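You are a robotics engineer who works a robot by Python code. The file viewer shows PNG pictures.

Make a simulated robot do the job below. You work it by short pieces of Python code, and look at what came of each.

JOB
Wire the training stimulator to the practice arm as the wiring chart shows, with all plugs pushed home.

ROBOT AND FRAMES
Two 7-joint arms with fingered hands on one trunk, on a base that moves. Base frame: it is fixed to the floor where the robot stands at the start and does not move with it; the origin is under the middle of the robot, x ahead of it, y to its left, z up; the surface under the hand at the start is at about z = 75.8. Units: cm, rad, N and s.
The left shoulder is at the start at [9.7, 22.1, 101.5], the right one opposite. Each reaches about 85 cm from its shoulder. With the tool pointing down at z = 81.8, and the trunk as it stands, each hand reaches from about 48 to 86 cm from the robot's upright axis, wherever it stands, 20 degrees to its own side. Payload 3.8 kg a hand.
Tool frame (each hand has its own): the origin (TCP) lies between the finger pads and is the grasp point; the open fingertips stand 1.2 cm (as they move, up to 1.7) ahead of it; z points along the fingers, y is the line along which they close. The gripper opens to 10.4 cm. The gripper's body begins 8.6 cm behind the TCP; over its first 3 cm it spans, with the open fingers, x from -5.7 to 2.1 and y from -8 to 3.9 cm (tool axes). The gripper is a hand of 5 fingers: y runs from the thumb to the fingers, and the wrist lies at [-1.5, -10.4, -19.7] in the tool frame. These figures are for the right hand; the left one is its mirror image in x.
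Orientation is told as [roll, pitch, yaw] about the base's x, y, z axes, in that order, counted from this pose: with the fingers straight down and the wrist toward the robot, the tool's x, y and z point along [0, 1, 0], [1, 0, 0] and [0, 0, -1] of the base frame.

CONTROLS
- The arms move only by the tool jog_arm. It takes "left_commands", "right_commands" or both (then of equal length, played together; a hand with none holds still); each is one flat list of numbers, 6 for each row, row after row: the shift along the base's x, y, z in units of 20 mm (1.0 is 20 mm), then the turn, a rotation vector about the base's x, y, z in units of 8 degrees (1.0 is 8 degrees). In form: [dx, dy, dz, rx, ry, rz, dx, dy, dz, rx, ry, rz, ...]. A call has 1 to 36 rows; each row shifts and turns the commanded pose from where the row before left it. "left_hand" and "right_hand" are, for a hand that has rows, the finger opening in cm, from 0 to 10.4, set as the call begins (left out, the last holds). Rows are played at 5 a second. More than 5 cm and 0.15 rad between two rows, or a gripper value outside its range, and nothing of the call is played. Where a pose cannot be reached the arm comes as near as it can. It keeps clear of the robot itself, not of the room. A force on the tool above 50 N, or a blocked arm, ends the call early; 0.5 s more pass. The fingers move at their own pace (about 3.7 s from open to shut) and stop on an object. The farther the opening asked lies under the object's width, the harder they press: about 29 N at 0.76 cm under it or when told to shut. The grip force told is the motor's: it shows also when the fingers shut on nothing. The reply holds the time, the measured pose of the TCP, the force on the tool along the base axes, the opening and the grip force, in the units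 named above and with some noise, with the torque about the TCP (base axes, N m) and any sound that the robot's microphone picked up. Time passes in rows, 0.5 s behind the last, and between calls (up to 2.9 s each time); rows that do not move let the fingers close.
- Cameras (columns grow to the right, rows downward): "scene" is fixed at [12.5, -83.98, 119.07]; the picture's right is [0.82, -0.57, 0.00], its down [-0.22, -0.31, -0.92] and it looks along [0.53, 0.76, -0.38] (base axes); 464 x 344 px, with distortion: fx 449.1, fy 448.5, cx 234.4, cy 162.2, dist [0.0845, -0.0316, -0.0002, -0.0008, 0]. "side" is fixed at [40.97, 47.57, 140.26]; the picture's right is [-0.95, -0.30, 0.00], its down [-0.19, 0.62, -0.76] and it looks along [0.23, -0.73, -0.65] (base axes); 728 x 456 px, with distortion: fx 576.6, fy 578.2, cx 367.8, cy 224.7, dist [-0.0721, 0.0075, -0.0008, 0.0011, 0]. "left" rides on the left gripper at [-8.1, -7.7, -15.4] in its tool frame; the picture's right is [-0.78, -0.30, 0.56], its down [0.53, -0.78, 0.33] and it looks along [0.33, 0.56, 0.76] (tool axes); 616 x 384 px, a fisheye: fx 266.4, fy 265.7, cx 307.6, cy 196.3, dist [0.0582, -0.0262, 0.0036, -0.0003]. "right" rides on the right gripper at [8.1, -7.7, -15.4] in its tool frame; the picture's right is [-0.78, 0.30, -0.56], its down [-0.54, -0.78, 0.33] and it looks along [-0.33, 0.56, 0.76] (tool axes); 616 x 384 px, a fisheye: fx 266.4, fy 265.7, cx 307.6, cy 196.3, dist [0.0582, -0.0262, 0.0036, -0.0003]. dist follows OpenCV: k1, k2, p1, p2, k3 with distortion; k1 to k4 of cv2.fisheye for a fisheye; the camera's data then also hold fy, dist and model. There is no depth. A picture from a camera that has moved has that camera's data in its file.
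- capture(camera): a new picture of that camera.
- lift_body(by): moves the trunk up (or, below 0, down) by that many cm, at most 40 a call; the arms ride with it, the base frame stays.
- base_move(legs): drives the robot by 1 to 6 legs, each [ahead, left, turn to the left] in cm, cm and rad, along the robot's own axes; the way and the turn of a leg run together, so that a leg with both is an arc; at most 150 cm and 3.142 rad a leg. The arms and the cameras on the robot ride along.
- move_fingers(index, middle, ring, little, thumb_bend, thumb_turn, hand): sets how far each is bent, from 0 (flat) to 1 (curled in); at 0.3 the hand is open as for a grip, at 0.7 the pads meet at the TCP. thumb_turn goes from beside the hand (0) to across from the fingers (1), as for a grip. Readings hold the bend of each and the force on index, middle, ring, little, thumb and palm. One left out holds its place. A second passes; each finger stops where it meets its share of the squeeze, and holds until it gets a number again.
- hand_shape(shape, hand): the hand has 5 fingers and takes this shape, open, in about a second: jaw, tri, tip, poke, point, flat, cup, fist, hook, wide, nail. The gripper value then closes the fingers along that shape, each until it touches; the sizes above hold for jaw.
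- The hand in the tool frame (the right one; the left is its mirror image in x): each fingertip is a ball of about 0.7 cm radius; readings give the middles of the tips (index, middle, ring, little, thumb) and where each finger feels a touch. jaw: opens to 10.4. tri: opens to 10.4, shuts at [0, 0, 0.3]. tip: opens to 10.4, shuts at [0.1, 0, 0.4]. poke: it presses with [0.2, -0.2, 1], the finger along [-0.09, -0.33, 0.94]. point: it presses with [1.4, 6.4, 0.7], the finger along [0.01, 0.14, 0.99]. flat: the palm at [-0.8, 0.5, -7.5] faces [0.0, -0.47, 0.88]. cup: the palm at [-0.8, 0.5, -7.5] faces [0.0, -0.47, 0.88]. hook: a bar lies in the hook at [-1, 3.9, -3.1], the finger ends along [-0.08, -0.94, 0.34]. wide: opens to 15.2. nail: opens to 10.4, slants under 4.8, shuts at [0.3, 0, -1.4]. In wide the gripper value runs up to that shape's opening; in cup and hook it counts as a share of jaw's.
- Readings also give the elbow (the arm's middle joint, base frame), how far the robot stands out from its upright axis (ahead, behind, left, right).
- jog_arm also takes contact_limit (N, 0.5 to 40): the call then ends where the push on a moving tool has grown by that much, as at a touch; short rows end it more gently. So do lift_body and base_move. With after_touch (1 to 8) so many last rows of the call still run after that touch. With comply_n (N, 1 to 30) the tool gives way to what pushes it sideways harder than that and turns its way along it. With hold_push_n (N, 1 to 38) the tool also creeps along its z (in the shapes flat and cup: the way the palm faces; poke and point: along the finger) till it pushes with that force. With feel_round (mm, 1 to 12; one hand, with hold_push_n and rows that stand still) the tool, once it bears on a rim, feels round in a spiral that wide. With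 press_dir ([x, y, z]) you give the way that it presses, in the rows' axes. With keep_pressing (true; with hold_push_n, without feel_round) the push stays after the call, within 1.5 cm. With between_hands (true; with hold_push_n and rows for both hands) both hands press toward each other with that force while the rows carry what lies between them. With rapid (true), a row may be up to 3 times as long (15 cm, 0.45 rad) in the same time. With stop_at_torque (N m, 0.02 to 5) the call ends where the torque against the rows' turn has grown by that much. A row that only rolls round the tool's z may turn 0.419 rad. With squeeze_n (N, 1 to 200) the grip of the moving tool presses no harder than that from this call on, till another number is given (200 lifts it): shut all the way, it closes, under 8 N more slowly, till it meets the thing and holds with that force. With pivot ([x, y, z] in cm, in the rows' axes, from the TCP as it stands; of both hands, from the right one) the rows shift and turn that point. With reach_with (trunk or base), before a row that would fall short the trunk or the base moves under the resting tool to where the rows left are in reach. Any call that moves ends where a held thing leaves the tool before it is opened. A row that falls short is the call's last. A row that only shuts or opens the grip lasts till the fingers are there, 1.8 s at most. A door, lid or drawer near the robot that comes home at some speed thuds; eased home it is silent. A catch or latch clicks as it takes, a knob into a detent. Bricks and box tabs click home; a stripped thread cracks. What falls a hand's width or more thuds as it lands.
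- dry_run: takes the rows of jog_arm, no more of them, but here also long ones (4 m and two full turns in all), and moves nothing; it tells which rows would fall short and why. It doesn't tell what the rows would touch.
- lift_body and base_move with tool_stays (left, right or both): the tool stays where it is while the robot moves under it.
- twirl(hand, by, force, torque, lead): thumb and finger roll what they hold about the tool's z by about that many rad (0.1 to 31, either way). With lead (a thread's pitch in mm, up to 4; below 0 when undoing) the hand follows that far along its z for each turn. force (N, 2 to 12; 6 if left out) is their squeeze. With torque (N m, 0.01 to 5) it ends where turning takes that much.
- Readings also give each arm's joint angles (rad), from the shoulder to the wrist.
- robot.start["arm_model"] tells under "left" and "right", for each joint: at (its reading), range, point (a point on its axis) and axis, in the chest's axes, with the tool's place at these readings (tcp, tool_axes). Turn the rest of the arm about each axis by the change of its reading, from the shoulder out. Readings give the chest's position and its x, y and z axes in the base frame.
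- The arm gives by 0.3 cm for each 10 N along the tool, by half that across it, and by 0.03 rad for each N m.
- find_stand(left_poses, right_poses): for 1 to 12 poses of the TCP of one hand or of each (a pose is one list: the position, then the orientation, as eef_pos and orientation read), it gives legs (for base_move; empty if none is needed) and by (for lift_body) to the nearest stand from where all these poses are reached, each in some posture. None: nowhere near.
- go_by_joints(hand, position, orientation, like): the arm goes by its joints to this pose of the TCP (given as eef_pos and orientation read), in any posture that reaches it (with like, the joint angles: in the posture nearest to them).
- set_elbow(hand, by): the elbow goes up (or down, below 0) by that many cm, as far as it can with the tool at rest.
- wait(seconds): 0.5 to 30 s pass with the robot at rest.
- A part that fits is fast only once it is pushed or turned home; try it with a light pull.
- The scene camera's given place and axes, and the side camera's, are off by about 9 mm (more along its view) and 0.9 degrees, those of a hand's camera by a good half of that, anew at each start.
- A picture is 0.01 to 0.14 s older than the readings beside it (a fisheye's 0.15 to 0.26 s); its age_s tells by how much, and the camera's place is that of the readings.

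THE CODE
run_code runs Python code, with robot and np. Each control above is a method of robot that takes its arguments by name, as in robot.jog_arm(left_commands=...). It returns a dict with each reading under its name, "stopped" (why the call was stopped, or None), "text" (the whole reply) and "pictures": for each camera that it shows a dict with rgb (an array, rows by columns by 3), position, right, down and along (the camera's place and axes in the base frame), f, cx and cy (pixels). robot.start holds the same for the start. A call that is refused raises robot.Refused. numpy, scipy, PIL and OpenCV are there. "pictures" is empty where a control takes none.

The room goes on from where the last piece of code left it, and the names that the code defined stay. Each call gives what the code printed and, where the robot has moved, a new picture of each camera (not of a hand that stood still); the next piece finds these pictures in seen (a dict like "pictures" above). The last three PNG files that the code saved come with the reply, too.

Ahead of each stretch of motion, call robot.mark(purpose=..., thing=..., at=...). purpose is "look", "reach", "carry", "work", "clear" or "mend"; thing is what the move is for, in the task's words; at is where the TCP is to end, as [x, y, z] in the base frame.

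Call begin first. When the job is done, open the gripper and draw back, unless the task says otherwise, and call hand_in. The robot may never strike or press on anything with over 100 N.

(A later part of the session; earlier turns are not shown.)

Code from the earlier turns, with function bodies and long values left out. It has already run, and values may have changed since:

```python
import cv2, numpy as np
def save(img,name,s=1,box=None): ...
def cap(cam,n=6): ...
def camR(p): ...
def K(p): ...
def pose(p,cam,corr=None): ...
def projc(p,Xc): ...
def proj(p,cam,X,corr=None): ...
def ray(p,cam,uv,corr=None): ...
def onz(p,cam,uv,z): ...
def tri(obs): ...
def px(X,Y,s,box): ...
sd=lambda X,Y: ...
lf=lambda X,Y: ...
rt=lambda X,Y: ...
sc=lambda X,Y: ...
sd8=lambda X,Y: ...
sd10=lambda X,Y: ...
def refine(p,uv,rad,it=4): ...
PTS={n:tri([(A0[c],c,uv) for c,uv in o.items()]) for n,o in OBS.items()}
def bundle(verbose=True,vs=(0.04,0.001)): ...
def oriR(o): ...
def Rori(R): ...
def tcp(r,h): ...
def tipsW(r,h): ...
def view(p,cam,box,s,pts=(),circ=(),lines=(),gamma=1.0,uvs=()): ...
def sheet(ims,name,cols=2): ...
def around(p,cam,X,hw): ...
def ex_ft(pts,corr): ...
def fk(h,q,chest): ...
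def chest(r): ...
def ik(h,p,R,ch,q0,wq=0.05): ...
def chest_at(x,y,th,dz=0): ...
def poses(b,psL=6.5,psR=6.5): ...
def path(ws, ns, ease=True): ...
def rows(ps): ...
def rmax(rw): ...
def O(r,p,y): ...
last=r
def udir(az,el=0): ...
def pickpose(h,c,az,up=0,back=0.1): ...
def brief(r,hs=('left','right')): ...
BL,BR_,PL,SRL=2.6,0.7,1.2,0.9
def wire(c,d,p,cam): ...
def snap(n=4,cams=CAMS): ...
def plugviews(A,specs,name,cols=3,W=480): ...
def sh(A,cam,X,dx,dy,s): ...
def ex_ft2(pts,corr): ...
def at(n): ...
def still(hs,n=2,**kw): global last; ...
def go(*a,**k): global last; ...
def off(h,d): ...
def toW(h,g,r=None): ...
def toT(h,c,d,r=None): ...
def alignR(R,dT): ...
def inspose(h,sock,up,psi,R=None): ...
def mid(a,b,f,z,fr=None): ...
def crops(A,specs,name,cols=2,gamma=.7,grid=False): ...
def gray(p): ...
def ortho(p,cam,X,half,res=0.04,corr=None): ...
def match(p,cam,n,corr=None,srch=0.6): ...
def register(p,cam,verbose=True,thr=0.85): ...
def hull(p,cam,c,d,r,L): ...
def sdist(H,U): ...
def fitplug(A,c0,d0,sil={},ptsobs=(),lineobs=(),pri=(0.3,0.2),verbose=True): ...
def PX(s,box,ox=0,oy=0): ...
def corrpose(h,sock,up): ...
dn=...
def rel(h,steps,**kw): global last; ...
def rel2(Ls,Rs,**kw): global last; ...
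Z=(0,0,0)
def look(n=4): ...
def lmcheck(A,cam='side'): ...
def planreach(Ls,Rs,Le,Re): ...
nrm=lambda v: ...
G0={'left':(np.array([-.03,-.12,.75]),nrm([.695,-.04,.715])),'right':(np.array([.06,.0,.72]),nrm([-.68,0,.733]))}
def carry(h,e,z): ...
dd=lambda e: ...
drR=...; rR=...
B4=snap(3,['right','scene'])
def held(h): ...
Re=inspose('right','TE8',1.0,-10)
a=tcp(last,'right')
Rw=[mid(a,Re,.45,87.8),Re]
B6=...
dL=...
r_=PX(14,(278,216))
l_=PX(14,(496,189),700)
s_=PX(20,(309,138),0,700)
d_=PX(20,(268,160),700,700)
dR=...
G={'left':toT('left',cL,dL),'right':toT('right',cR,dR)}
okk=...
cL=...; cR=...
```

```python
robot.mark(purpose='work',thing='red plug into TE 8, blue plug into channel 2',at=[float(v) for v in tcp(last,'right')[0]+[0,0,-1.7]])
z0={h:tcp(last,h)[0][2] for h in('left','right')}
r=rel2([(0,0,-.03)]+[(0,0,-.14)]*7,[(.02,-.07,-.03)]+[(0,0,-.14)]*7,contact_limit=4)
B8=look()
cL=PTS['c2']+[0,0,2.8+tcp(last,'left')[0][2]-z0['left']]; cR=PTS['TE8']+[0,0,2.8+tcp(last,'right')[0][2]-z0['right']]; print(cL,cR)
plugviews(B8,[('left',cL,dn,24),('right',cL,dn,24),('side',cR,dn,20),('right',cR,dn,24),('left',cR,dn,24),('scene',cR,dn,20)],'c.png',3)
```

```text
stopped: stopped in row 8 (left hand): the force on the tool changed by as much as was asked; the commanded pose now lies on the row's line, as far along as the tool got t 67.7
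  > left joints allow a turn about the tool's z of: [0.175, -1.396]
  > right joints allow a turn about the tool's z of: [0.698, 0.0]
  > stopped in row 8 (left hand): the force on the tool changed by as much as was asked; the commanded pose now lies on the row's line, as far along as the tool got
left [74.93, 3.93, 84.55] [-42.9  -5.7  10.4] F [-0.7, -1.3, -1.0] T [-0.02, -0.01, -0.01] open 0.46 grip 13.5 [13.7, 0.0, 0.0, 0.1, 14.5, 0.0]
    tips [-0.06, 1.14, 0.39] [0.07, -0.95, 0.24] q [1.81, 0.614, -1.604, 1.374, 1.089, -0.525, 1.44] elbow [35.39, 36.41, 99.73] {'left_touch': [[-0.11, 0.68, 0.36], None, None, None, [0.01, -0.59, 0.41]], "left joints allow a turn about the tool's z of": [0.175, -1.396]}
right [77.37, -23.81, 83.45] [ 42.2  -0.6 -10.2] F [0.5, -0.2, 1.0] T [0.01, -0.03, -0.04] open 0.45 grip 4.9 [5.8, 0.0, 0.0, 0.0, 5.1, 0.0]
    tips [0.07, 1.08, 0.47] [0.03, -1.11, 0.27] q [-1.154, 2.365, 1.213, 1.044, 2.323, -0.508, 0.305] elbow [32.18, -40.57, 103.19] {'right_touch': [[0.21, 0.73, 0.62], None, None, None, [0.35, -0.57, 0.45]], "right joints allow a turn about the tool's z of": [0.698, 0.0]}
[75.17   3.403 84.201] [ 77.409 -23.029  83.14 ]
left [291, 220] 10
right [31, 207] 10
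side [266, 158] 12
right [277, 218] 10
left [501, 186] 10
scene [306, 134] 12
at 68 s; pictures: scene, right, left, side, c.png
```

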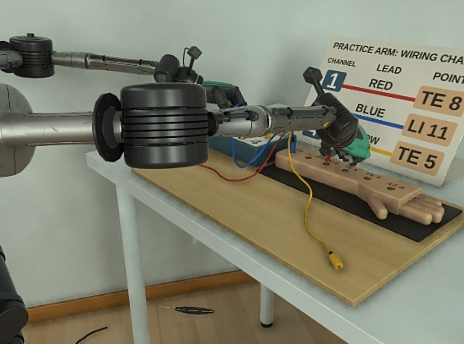

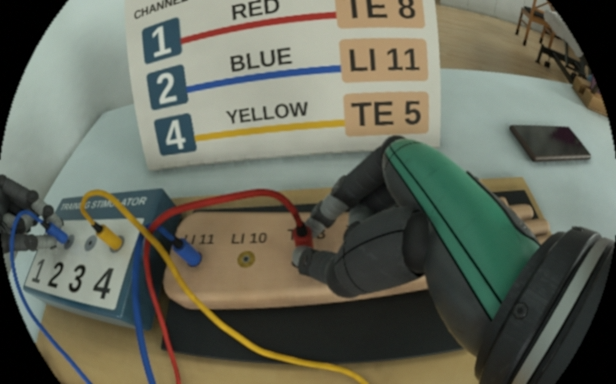

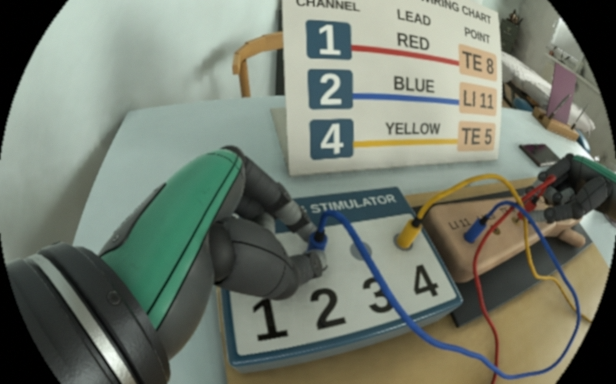

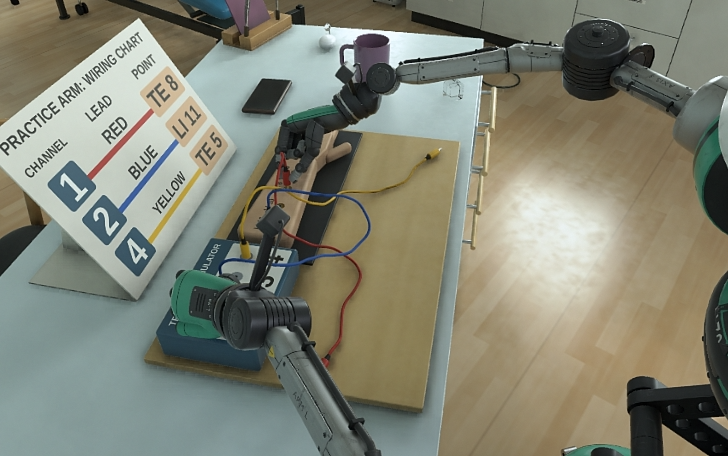

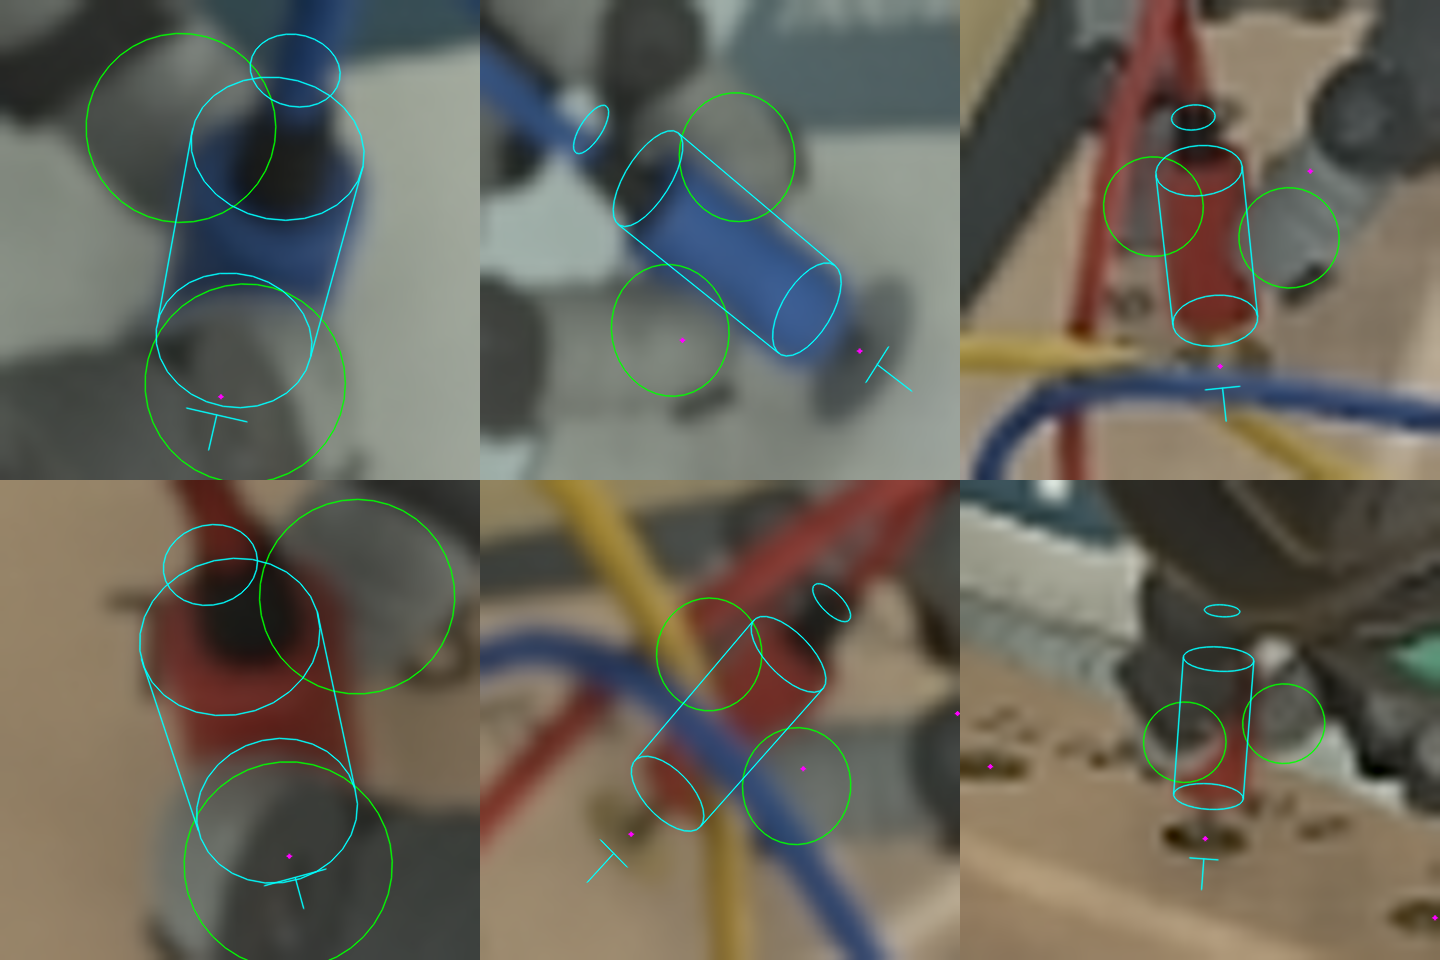

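```python
r=rel2([(.04,.02,-.03)]*2+[Z]*2,[(0,.05,-.12)]*2+[(0,0,-.14)]*2,contact_limit=5)
if held('right'):
    r=rel('right',[(0,0,-.175)]*11,contact_limit=14,squeeze_n=20)
B8=look()
cL=PTS['c2']+[0,0,2.0]; cR=PTS['TE8']+[0,0,1.3]
brief(last,['left'])
plugviews(B8,[('left',cL,dn,24),('right',cL,dn,24),('side',cR,dn,20),('right',cR,dn,24),('left',cR,dn,24),('scene',cR,dn,20)],'c.png',3)
```

```text
stopped: None t 69.5
  > left joints allow a turn about the tool's z of: [0.175, -1.571]
  > right joints allow a turn about the tool's z of: [0.698, 0.0]
left [75.12, 4.04, 84.49] [-43.   -5.7  10.5] F [-0.6, -0.1, -0.1] T [-0.01, 0.04, 0.01] open 0.3 grip 7.5 [6.8, 0.1, 0.0, 0.0, 7.4, 0.0]
    tips [-0.13, 1.06, 0.53] [-0.05, -1.1, 0.29] q [1.81, 0.613, -1.604, 1.367, 1.093, -0.522, 1.433] elbow [35.5, 36.57, 99.97] {'left_touch': [[-0.19, 0.65, 0.54], None, None, None, [-0.22, -0.49, 0.55]], "left joints allow a turn about the tool's z of": [0.175, -1.571]}
right [77.32, -23.59, 83.23] [ 42.2  -0.7 -10.1] F [0.2, 0.6, 3.6] T [0.02, -0.01, 0.04] open 0.41 grip 10.0 [10.1, 0.1, 0.0, 0.0, 9.3, 0.1]
    tips [0.17, 0.98, 0.51] [0.03, -1.11, 0.27] q [-1.162, 2.365, 1.215, 1.047, 2.323, -0.497, 0.304] elbow [32.32, -40.86, 102.97] {'right_touch': [[0.2, 0.48, 0.58], None, None, None, [0.15, -0.58, 0.43]], "right joints allow a turn about the tool's z of": [0.698, 0.0]}
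stopped: stopped in row 11 (right hand): the force on the tool changed by as much as was asked; the commanded pose now lies on the row's line, as far along as the tool got t 72.4
  > right joints allow a turn about the tool's z of: [0.873, 0.0]
  > heard: snap
  > stopped in row 11 (right hand): the force on the tool changed by as much as was asked; the commanded pose now lies on the row's line, as far along as the tool got
right [77.38, -23.69, 82.35] [ 42.5  -0.9 -10.3] F [-0.9, -1.0, 5.0] T [0.0, -0.02, 0.01] open 0.32 grip 20.2 [18.5, 0.1, 0.0, 0.1, 19.2, 0.1]
    tips [0.11, 0.83, 0.39] [0.11, -0.99, 0.33] q [-1.145, 2.381, 1.152, 1.031, 2.424, -0.475, 0.234] elbow [32.77, -40.38, 103.11] {'right_touch': [[0.17, 0.68, 0.52], None, None, None, [0.28, -0.6, 0.4]], "right joints allow a turn about the tool's z of": [0.873, 0.0]}
stopped: stopped in row 11 (right hand): the force on the tool changed by as much as was asked; the commanded pose now lies on the row's line, as far along as the tool got t 72.4
  > right joints allow a turn about the tool's z of: [0.873, 0.0]
  > heard: snap
  > stopped in row 11 (right hand): the force on the tool changed by as much as was asked; the commanded pose now lies on the row's line, as far along as the tool got
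left [75.09, 4.08, 84.45] [-43.   -5.7  10.5] F [0.0, -0.1, -0.6] T [-0.04, -0.01, 0.02] open 0.39 grip 9.8 [9.0, 0.0, 0.0, 0.1, 8.7, 0.0]
    tips [-0.03, 0.96, 0.4] [-0.05, -1.1, 0.29] q [1.81, 0.613, -1.604, 1.368, 1.093, -0.52, 1.433] elbow [35.5, 36.57, 99.97] {"left joints allow a turn about the tool's z of": [0.175, -1.571], 'left_touch': [[-0.19, 0.63, 0.48], None, None, None, [-0.27, -0.59, 0.47]]}
left [292, 222] 10
right [25, 203] 10
side [266, 161] 12
right [277, 217] 10
left [498, 191] 10
scene [306, 137] 12
at 72 s; pictures: scene, right, side, c.png
```

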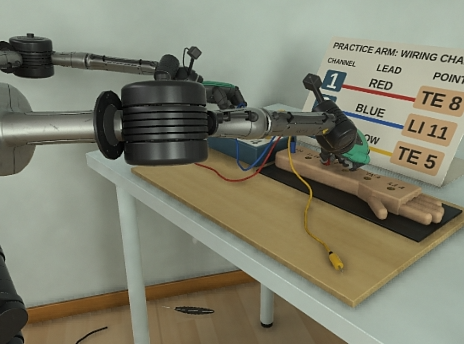

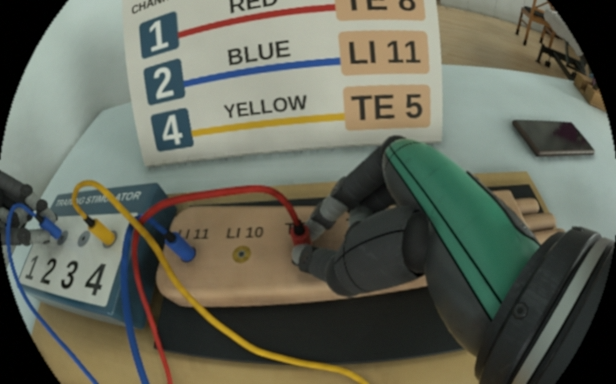

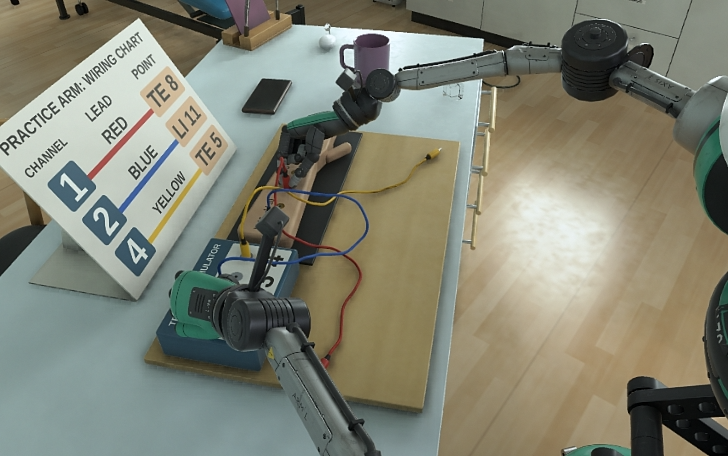

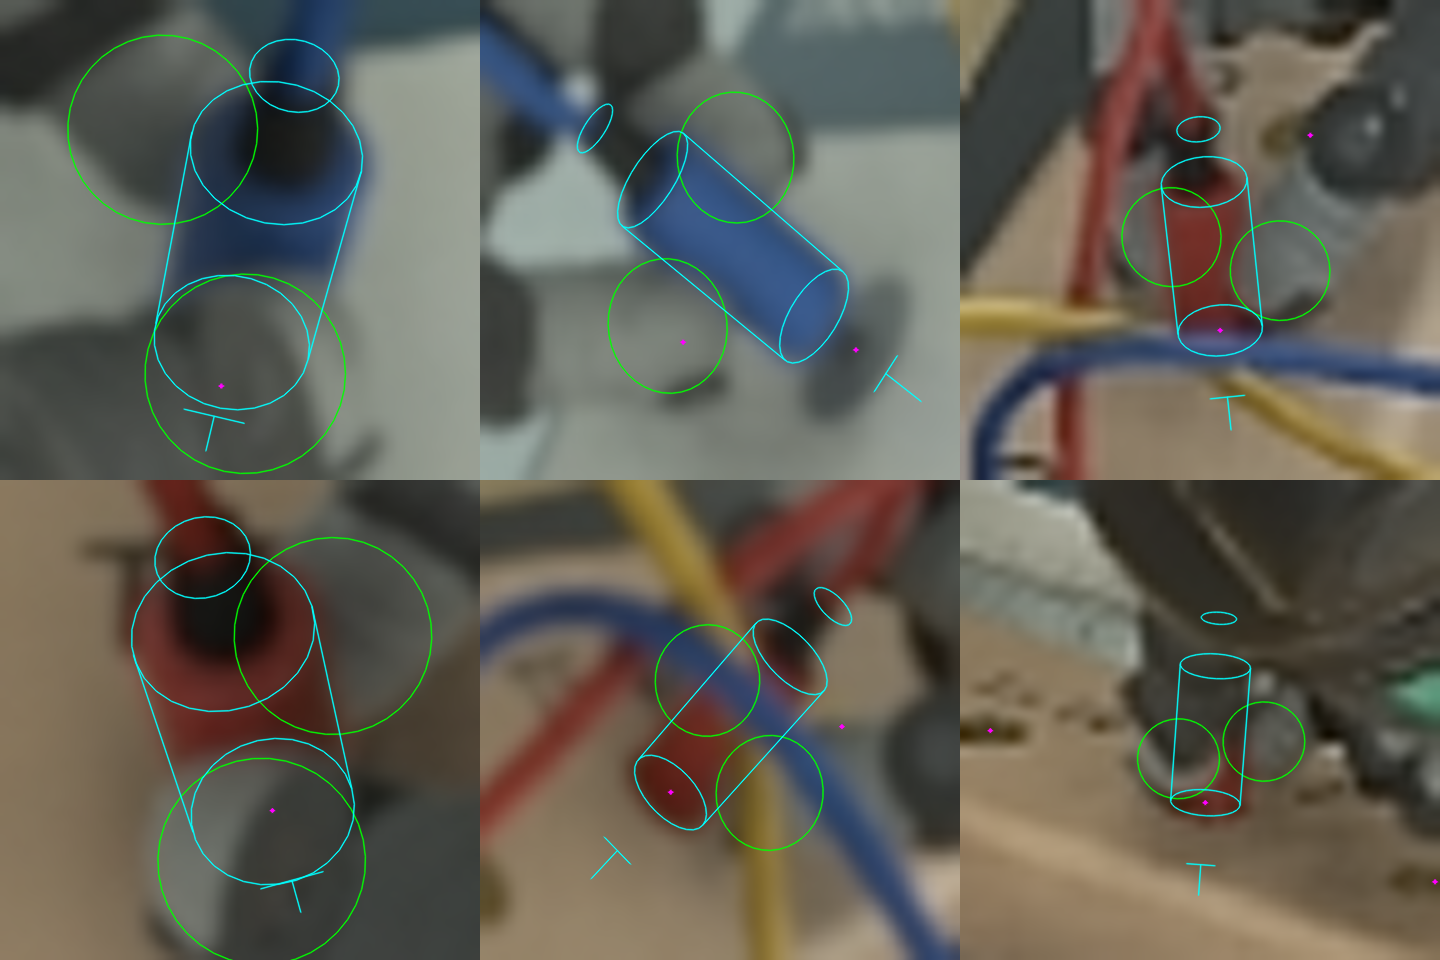

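```python
r=rel('right',[(-.04,0,.3),(-.02,0,.2),(0,0,.12),Z,Z])
if last['right_mean force'][2]<-1:
    robot.mark(purpose='work',thing='blue plug into channel 2',at=[float(v) for v in tcp(last,'left')[0]+[0,0,-.9]])
    r=rel2([(-.03,.05,-.1),(0,0,-.1)],[(0,0,-.15),Z],right_hand=3.0)
    r=rel('left',[(0,0,-.18)]*12,contact_limit=13,squeeze_n=22)
B8=look()
cL=PTS['c2']+[0,0,1.3]
plugviews(B8,[('left',cL,dn,24),('right',cL,dn,24),('side',cR,dn,20),('right',cR,dn,24),('left',cR,dn,24),('scene',cR,dn,20)],'c.png',3)
```

```text
stopped: None t 73.5
  > right joints allow a turn about the tool's z of: [0.698, 0.0]
right [77.39, -23.61, 82.62] [ 42.1  -0.7 -10.1] F [2.0, -0.2, -4.6] T [-0.01, 0.03, -0.04] open 0.3 grip 20.3 [19.0, 0.1, 0.0, 0.1, 15.4, 0.1]
    tips [0.11, 1.02, 0.41] [0.03, -0.9, 0.25] q [-1.127, 2.375, 1.136, 1.051, 2.414, -0.471, 0.255] elbow [32.38, -40.31, 103.65] {'right_mean force': [1.65, -0.65, -3.71], 'right_touch': [[0.21, 0.63, 0.55], None, None, None, [0.05, -0.48, 0.4]], "right joints allow a turn about the tool's z of": [0.698, 0.0]}
stopped: None t 75.1
  > left joints allow a turn about the tool's z of: [0.175, -1.396]
  > right joints allow a turn about the tool's z of: [0.698, 0.0]
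left [75.1, 4.15, 84.22] [-43.   -5.6  10.5] F [-0.4, 0.2, 1.3] T [0.0, 0.06, 0.03] open 0.52 grip 15.6 [14.9, 0.0, 0.0, 0.1, 14.1, 0.1]
    tips [-0.28, 1.01, 0.43] [-0.1, -1.04, 0.3] q [1.805, 0.613, -1.604, 1.367, 1.089, -0.518, 1.433] elbow [34.96, 36.45, 99.38] {'left_touch': [[-0.5, 0.61, 0.51], None, None, None, [-0.29, -0.62, 0.49]], "left joints allow a turn about the tool's z of": [0.175, -1.396]}
right [77.39, -23.59, 82.59] [ 42.2  -0.7 -10. ] F [-0.3, -0.1, -0.1] T [0.03, -0.05, -0.03] open 3.0 grip 0.1 [0.1, 0.0, 0.0, 0.0, 0.1, 0.1]
    tips [0.0, 2.31, 0.38] [0.03, -2.43, 0.33] q [-1.136, 2.379, 1.143, 1.042, 2.417, -0.473, 0.246] elbow [32.59, -40.18, 102.83] {"right joints allow a turn about the tool's z of": [0.698, 0.0]}
stopped: stopped in row 11 (left hand): the force on the tool changed by as much as was asked; the commanded pose now lies on the row's line, as far along as the tool got t 77.9
  > left joints allow a turn about the tool's z of: [0.175, -1.396]
  > heard: snap
  > stopped in row 11 (left hand): the force on the tool changed by as much as was asked; the commanded pose now lies on the row's line, as far along as the tool got
left [75.19, 4.04, 83.59] [-43.2  -6.1  10.5] F [-1.2, 1.3, 4.6] T [0.01, -0.02, 0.0] open 0.33 grip 21.9 [19.8, 0.1, 0.1, 0.1, 19.7, 0.1]
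    tips [-0.11, 0.86, 0.37] [-0.08, -0.94, 0.34] q [1.78, 0.614, -1.592, 1.365, 1.063, -0.504, 1.442] elbow [34.99, 36.42, 99.05] {'left_touch': [[-0.15, 0.55, 0.47], None, None, None, [-0.18, -0.52, 0.57]], "left joints allow a turn about the tool's z of": [0.175, -1.396]}
left [295, 221] 10
right [31, 205] 10
side [266, 161] 12
right [278, 215] 10
left [502, 187] 10
scene [306, 137] 12
at 78 s; pictures: scene, right, left, side, c.png
```

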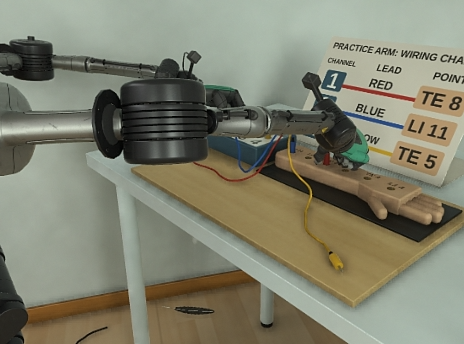

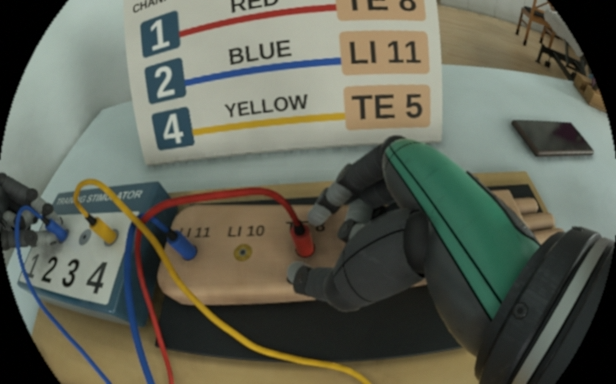

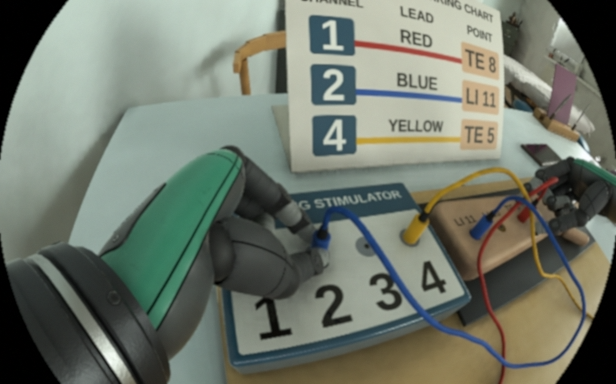

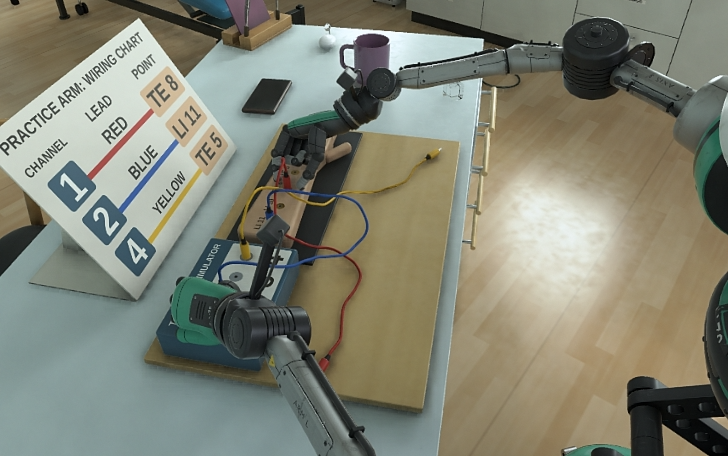

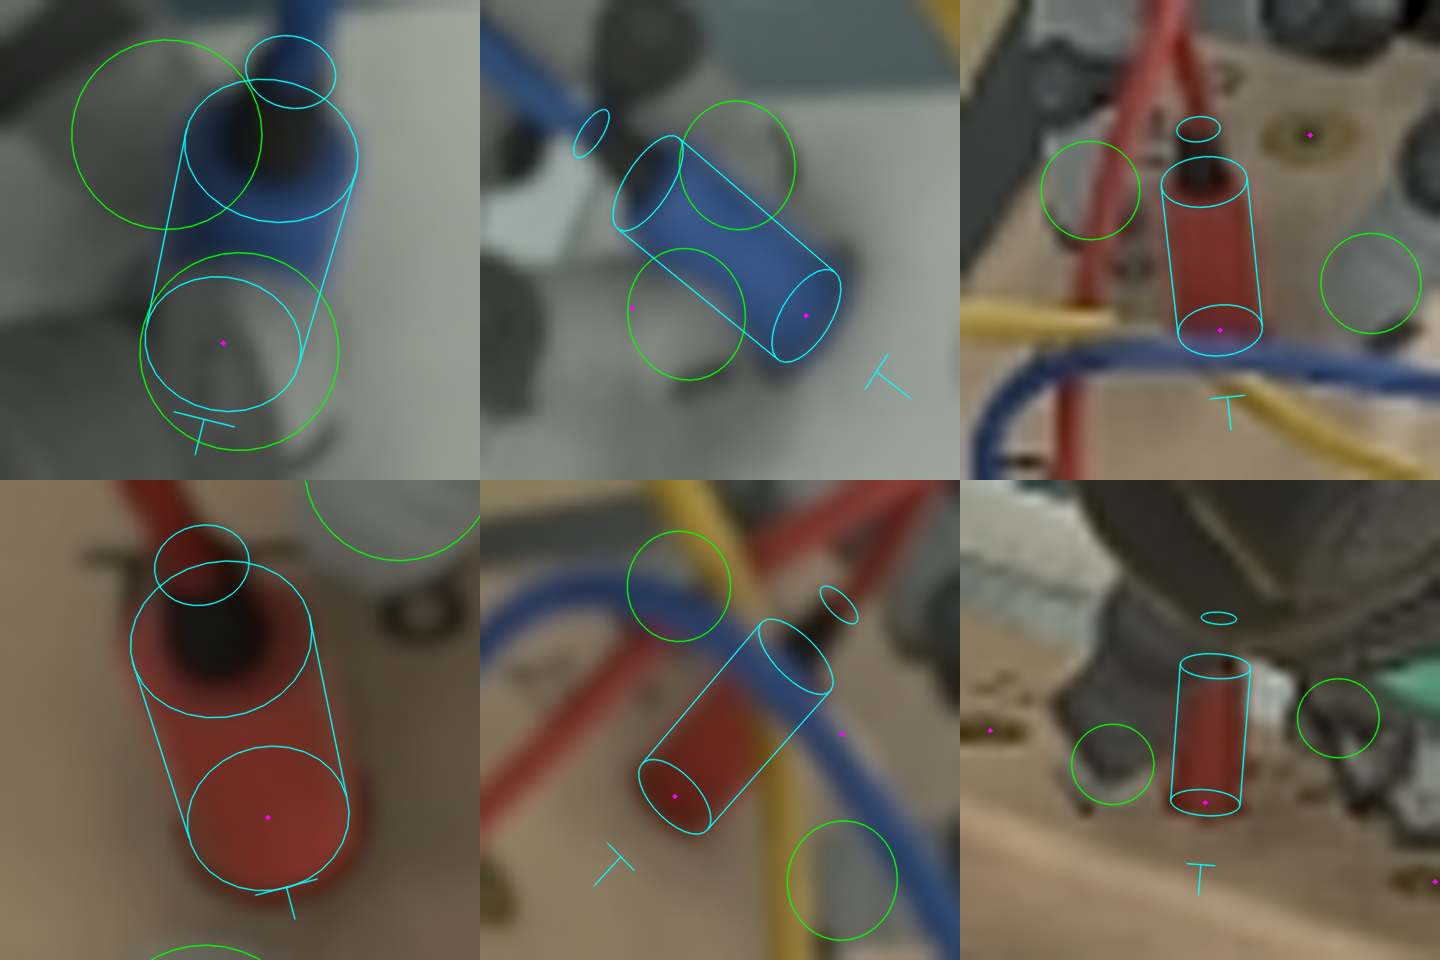

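```python
r=rel('left',[(-.04,0,.3),(-.02,0,.15),(0,0,.1),Z,Z])
C0=snap(6)
yR=onz(C0['side'],'side',(434,154),77.73)[0]; rL=onz(C0['side'],'side',(324,364),77.73)[0]; print(yR,rL)
crops(C0,[('scene',yR,20,12),('side',yR,20,12),('side',rL,20,12),('right',cL,20,12)],'a.png')
```

```text
stopped: None t 79.4
  > left joints allow a turn about the tool's z of: [0.175, -1.571]
left [75.07, 4.01, 83.68] [-42.7  -5.7  10.5] F [0.0, 0.9, -4.6] T [0.03, 0.05, 0.04] open 0.41 grip 22.0 [18.6, 0.0, 0.0, 0.0, 17.0, 0.0]
    tips [-0.11, 0.86, 0.37] [0.05, -0.85, 0.32] q [1.789, 0.613, -1.59, 1.367, 1.075, -0.522, 1.435] elbow [35.32, 36.43, 99.33] {'left_mean force': [-0.03, 0.7, -3.52], 'left_touch': [[-0.22, 0.61, 0.47], None, None, None, [-0.06, -0.56, 0.4]], "left joints allow a turn about the tool's z of": [0.175, -1.571]}
[ 56.545 -45.673  77.73 ] [59.703  6.532 77.73 ]
scene [314, 241] 12
side [414, 134] 12
side [304, 343] 12
right [33, 209] 12
at 79 s; pictures: scene, side, a.png
```

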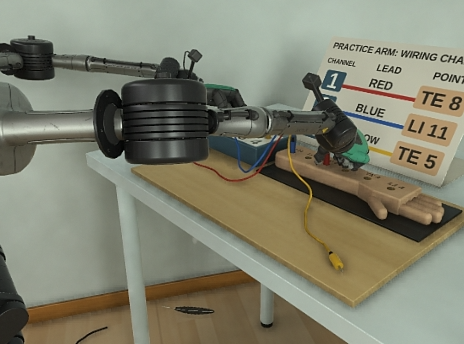

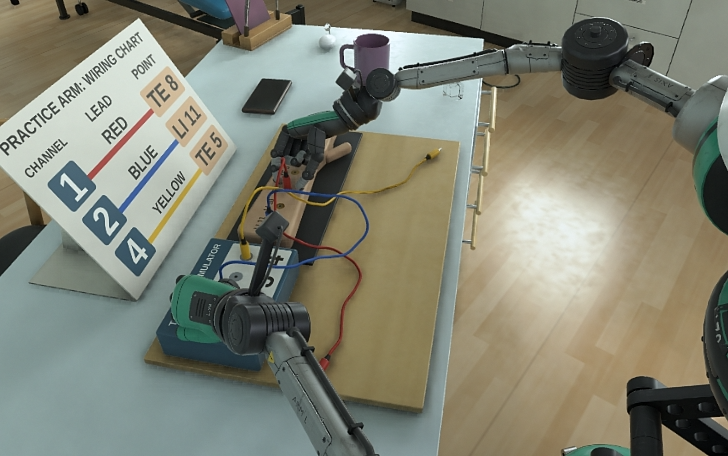

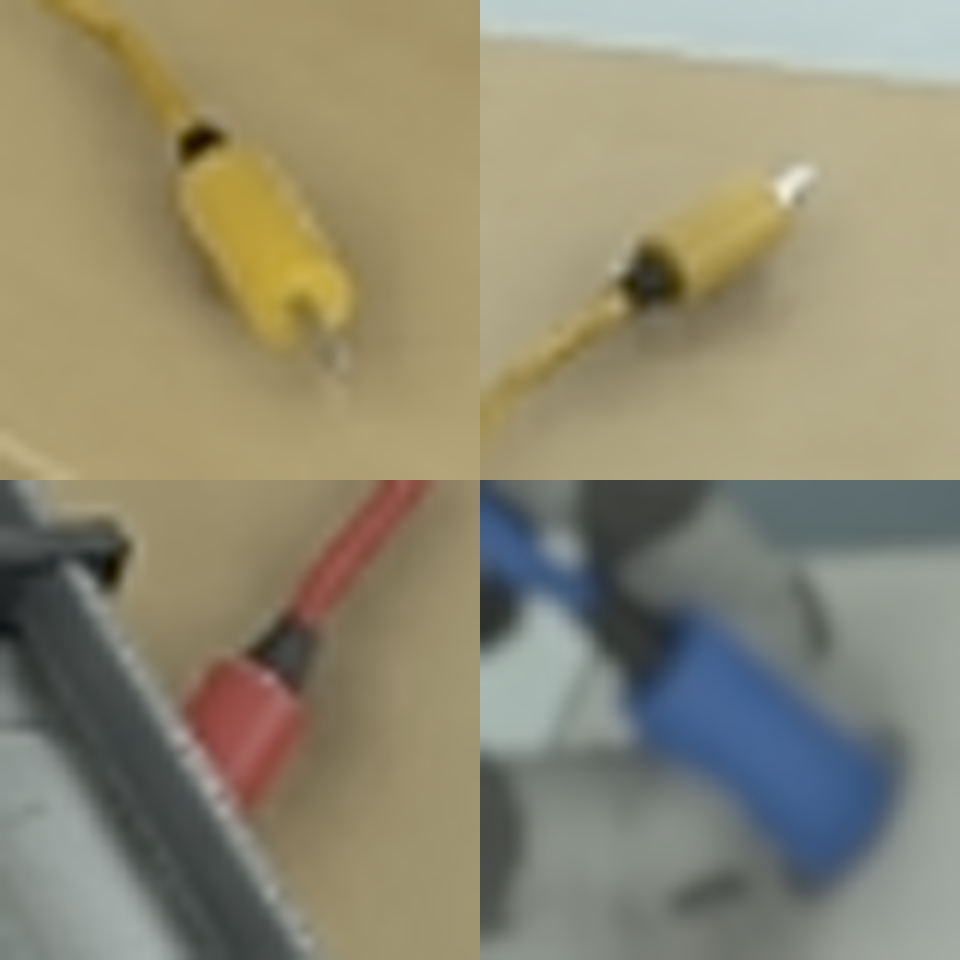

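```python
s_=PX(12,(314,241)); d_=PX(12,(414,134),480); e_=PX(12,(304,343),0,480)
yR,dy=fitplug(C0,yR,udir(-112),sil={'scene':s_((180,195),(215,265),(262,338),(255,150),(305,215),(352,290)),'side':d_((665,225),(740,175),(705,297),(780,240))},
 ptsobs=[('scene',BL/2,s_((302,308))[0],.4),('scene',BL/2+PL,s_((342,372))[0],.5),('side',-BL/2,d_((668,268))[0],.4),('side',BL/2+PL,d_((810,172))[0],.5)],lineobs=[('scene',s_((197,135))[0],.3),('side',d_((622,298))[0],.4)],pri=(1,.3))
azR=np.degrees(np.arctan2(dy[1],dy[0])); print(yR,dy,azR)
X=onz(C0['side'],'side',e_((215,765),(262,690),(302,625)),77.74); d=X[0]-X[2]; azL=np.degrees(np.arctan2(d[1],d[0])); rL=X[1]+1.33*udir(azL); print(X,azL,rL)
# blue loop from side + left camera
bs=np.array([(220,280),(222,265),(235,261),(255,265),(275,266),(295,264),(312,257),(328,254),(345,254),(358,243),(368,228),(364,210),(353,199),(335,195),(300,192)])
bl=np.array([(324,228),(330,212),(342,210),(360,226),(378,252),(400,286),(420,312),(445,330),(480,340),(505,365),(540,366),(565,350),(583,315),(572,275),(550,240),(530,208),(515,198)])
t=np.linspace(0,len(bl)-1,600); blf=np.c_[np.interp(t,range(len(bl)),bl[:,0]),np.interp(t,range(len(bl)),bl[:,1])]
o2,d2=ray(C0['left'],'left',blf)
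for u in bs:
    o1,d1=ray(C0['side'],'side',u); n=nrm(np.cross(o2-o1,d1[0])); e=d2@n
    print(u,[tri([(C0['side'],'side',u),(C0['left'],'left',blf[k])]).round(1).tolist() for k in np.where(e[:-1]*e[1:]<0)[0]])
rL[2]=yR[2]=77.8
L1=[off('left',[0,0,-.2]),off('left',[-.4,2.0,1.4]),off('left',[-1.5,5,5.5])]
R1=[off('right',[0,0,0]),off('right',[0,-2.2,1.4]),off('right',[-1,-7,5.5])]
Le=pickpose('left',rL,azL,3.0); Re=pickpose('right',yR,azR,3.0)
Lw,Rw=planreach(L1[-1],R1[-1],Le,Re); Lw[0][0][1]+=2
G=dict(G0)
for psi in(-10,-20):
    Li=inspose('left','c1',1.0,10); Ri=inspose('right','TE5',1.0,psi)
    go(L1[2:]+Lw+[pickpose('left',rL,azL),mid(Le,Li,.55,88.5),Li]+dd(Li),R1[2:]+Rw+[pickpose('right',yR,azR),mid(Re,Ri,.45,87.8),Ri]+dd(Ri),[2,7,7,1,7,7,3],dry=True,ease=False)
```

```text
scene 6 rms 0.08 bias 0.21
side 4 rms 0.23 bias 0.13
scene pt 1.3 [0.163 0.122]
scene pt 2.5 [-0.087 -0.276]
side pt -1.3 [0.033 0.011]
side pt 2.5 [0.099 0.238]
scene line -0.14
side line -0.03
sd [0.042 0.05  0.045 0.029 0.017]
[ 56.705 -45.802  77.803] [-0.429 -0.903 -0.009] -115.41278491306576
[[59.89   6.977 77.74 ]
 [59.748  5.895 77.74 ]
 [59.63   4.944 77.74 ]] 82.7240774085792 [59.916  7.215 77.74 ]
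[220 280] [[80.2, -3.1, 77.5], [61.7, 21.0, 107.4]]
[222 265] [[74.4, 3.4, 88.5], [75.2, 2.3, 87.2], [63.4, 18.0, 105.7]]
[235 261] [[71.1, 5.0, 91.7], [73.2, 2.1, 88.4], [63.0, 16.5, 104.9]]
[255 265] [[71.5, 0.3, 86.5], [61.0, 16.6, 105.2]]
[275 266] [[69.2, -1.0, 85.8]]
[295 264] [[67.4, -3.4, 84.4]]
[312 257] [[66.2, -6.7, 83.1]]
[328 254] [[64.4, -8.2, 82.8]]
[345 254] [[63.0, -11.7, 80.0]]
[358 243] [[61.8, -14.3, 80.3]]
[368 228] [[61.3, -17.7, 80.7]]
[364 210] [[62.5, -19.5, 82.7]]
[353 199] [[64.3, -19.5, 84.5]]
[335 195] [[66.7, -17.9, 85.8]]
[300 192] [[58.1, 12.2, 110.7], [71.3, -15.3, 87.2]]
{'left_commands': (34, np.float64(4.83), np.float64(0.128)), 'right_commands': (34, np.float64(5.4), np.float64(0.126))}
every row is in reach
left fingertips at the last pose, as now bent (base frame): [[75.6, 8.0, 82.5], [73.5, 12.8, 86.3], [73.0, 14.4, 85.6], [72.7, 15.6, 85.2], [73.8, 7.9, 82.4]]
right fingertips at the last pose, as now bent (base frame): [[80.1, -28.5, 81.2], [76.8, -32.1, 84.4], [76.2, -33.8, 83.9], [75.8, -34.9, 83.6], [75.6, -27.7, 81.3]]
{'left_commands': (34, np.float64(4.83), np.float64(0.128)), 'right_commands': (34, np.float64(5.4), np.float64(0.125))}
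every row is in reach
left fingertips at the last pose, as now bent (base frame): [[75.6, 8.0, 82.5], [73.5, 12.8, 86.3], [73.0, 14.4, 85.6], [72.7, 15.6, 85.2], [73.8, 7.9, 82.4]]
right fingertips at the last pose, as now bent (base frame): [[80.0, -28.8, 81.2], [76.0, -31.9, 84.4], [75.2, -33.4, 83.9], [74.5, -34.4, 83.6], [75.7, -27.3, 81.3]]
at 79 s; pictures: scene, side
```

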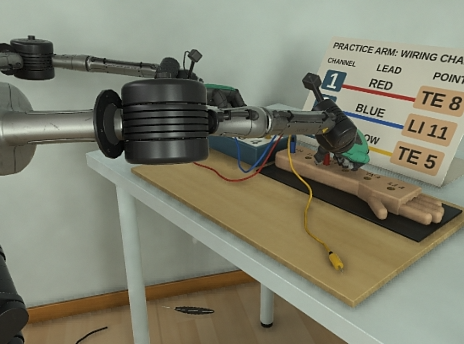

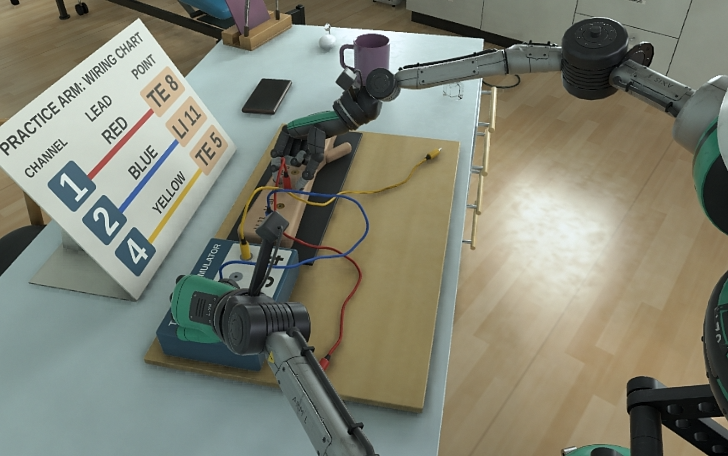

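```python
robot.mark(purpose='clear',thing='plugs in channel 2 and TE 8',at=[float(v) for v in L1[-1][0]])
r=go(L1,R1,[3,2,4],ease=False,left_hand=3.0)
if not r['stopped']:
    robot.mark(purpose='reach',thing='red plug (left hand) and yellow plug (right hand)',at=[float(v) for v in Le[0]-[0,0,3]])
    r=go(Lw,Rw,[8,8])
    C2=snap(6)
    rL[2]=yR[2]=77.75
    plugviews(C2,[('left',rL,udir(azL),40),('side',rL,udir(azL),30),('scene',rL,udir(azL),20),('right',yR,udir(azR),40),('side',yR,udir(azR),20),('scene',yR,udir(azR),30)],'a.png',3)
```

```text
stopped: None t 82.4
  > left joints allow a turn about the tool's z of: [0.175, -1.571]
  > right joints allow a turn about the tool's z of: [0.873, -0.349]
left [73.53, 8.95, 89.47] [-43.   -5.6  10.5] F [0.5, -0.4, 0.1] T [0.01, -0.01, 0.0] open 3.07 grip 0.0 [0.0, 0.0, 0.0, 0.0, 0.0, 0.0]
    tips [-0.05, 2.19, 0.37] [0.02, -2.24, 0.33] q [1.871, 0.771, -1.56, 1.484, 1.248, -0.588, 1.292] elbow [32.72, 40.63, 101.67] {"left joints allow a turn about the tool's z of": [0.175, -1.571]}
right [76.38, -30.52, 87.98] [ 42.2  -0.7 -10. ] F [-0.1, -0.2, -0.5] T [0.03, -0.02, 0.0] open 2.99 grip 0.0 [0.0, 0.0, 0.0, 0.0, 0.1, 0.1]
    tips [0.0, 2.31, 0.38] [0.03, -2.43, 0.33] q [-1.075, 2.283, 1.201, 0.969, 2.442, -0.667, 0.155] elbow [30.48, -42.46, 104.51] {"right joints allow a turn about the tool's z of": [0.873, -0.349]}
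stopped: None t 86.9
  > left joints allow a turn about the tool's z of: [2.094, -1.222]
  > right joints allow a turn about the tool's z of: [1.047, -2.269]
left [59.98, 6.89, 81.04] [48.1 -0.1 -7.6] F [0.4, 1.1, -0.7] T [-0.01, 0.0, -0.02] open 3.07 grip 0.0 [0.1, 0.0, 0.1, 0.1, 0.0, 0.0]
    tips [-0.05, 2.19, 0.37] [0.02, -2.24, 0.33] q [2.142, 0.141, -2.035, 1.607, 0.951, -1.67, 1.073] elbow [38.35, 23.47, 108.16] {"left joints allow a turn about the tool's z of": [2.094, -1.222]}
right [56.96, -45.57, 81.06] [-47.8   0.  -25.3] F [0.4, -0.4, 0.2] T [0.0, 0.01, -0.01] open 2.99 grip 0.1 [0.0, 0.0, 0.0, 0.1, 0.0, 0.0]
    tips [0.0, 2.31, 0.38] [0.03, -2.43, 0.33] q [-0.611, 2.354, 0.501, 1.742, 1.011, -1.429, 1.112] elbow [28.34, -41.91, 112.86] {"right joints allow a turn about the tool's z of": [1.047, -2.269]}
left [310, 199] 6
side [290, 337] 8
scene [165, 133] 12
right [226, 192] 6
side [413, 133] 12
scene [305, 231] 8
at 87 s; pictures: scene, right, left, side, a.png
```

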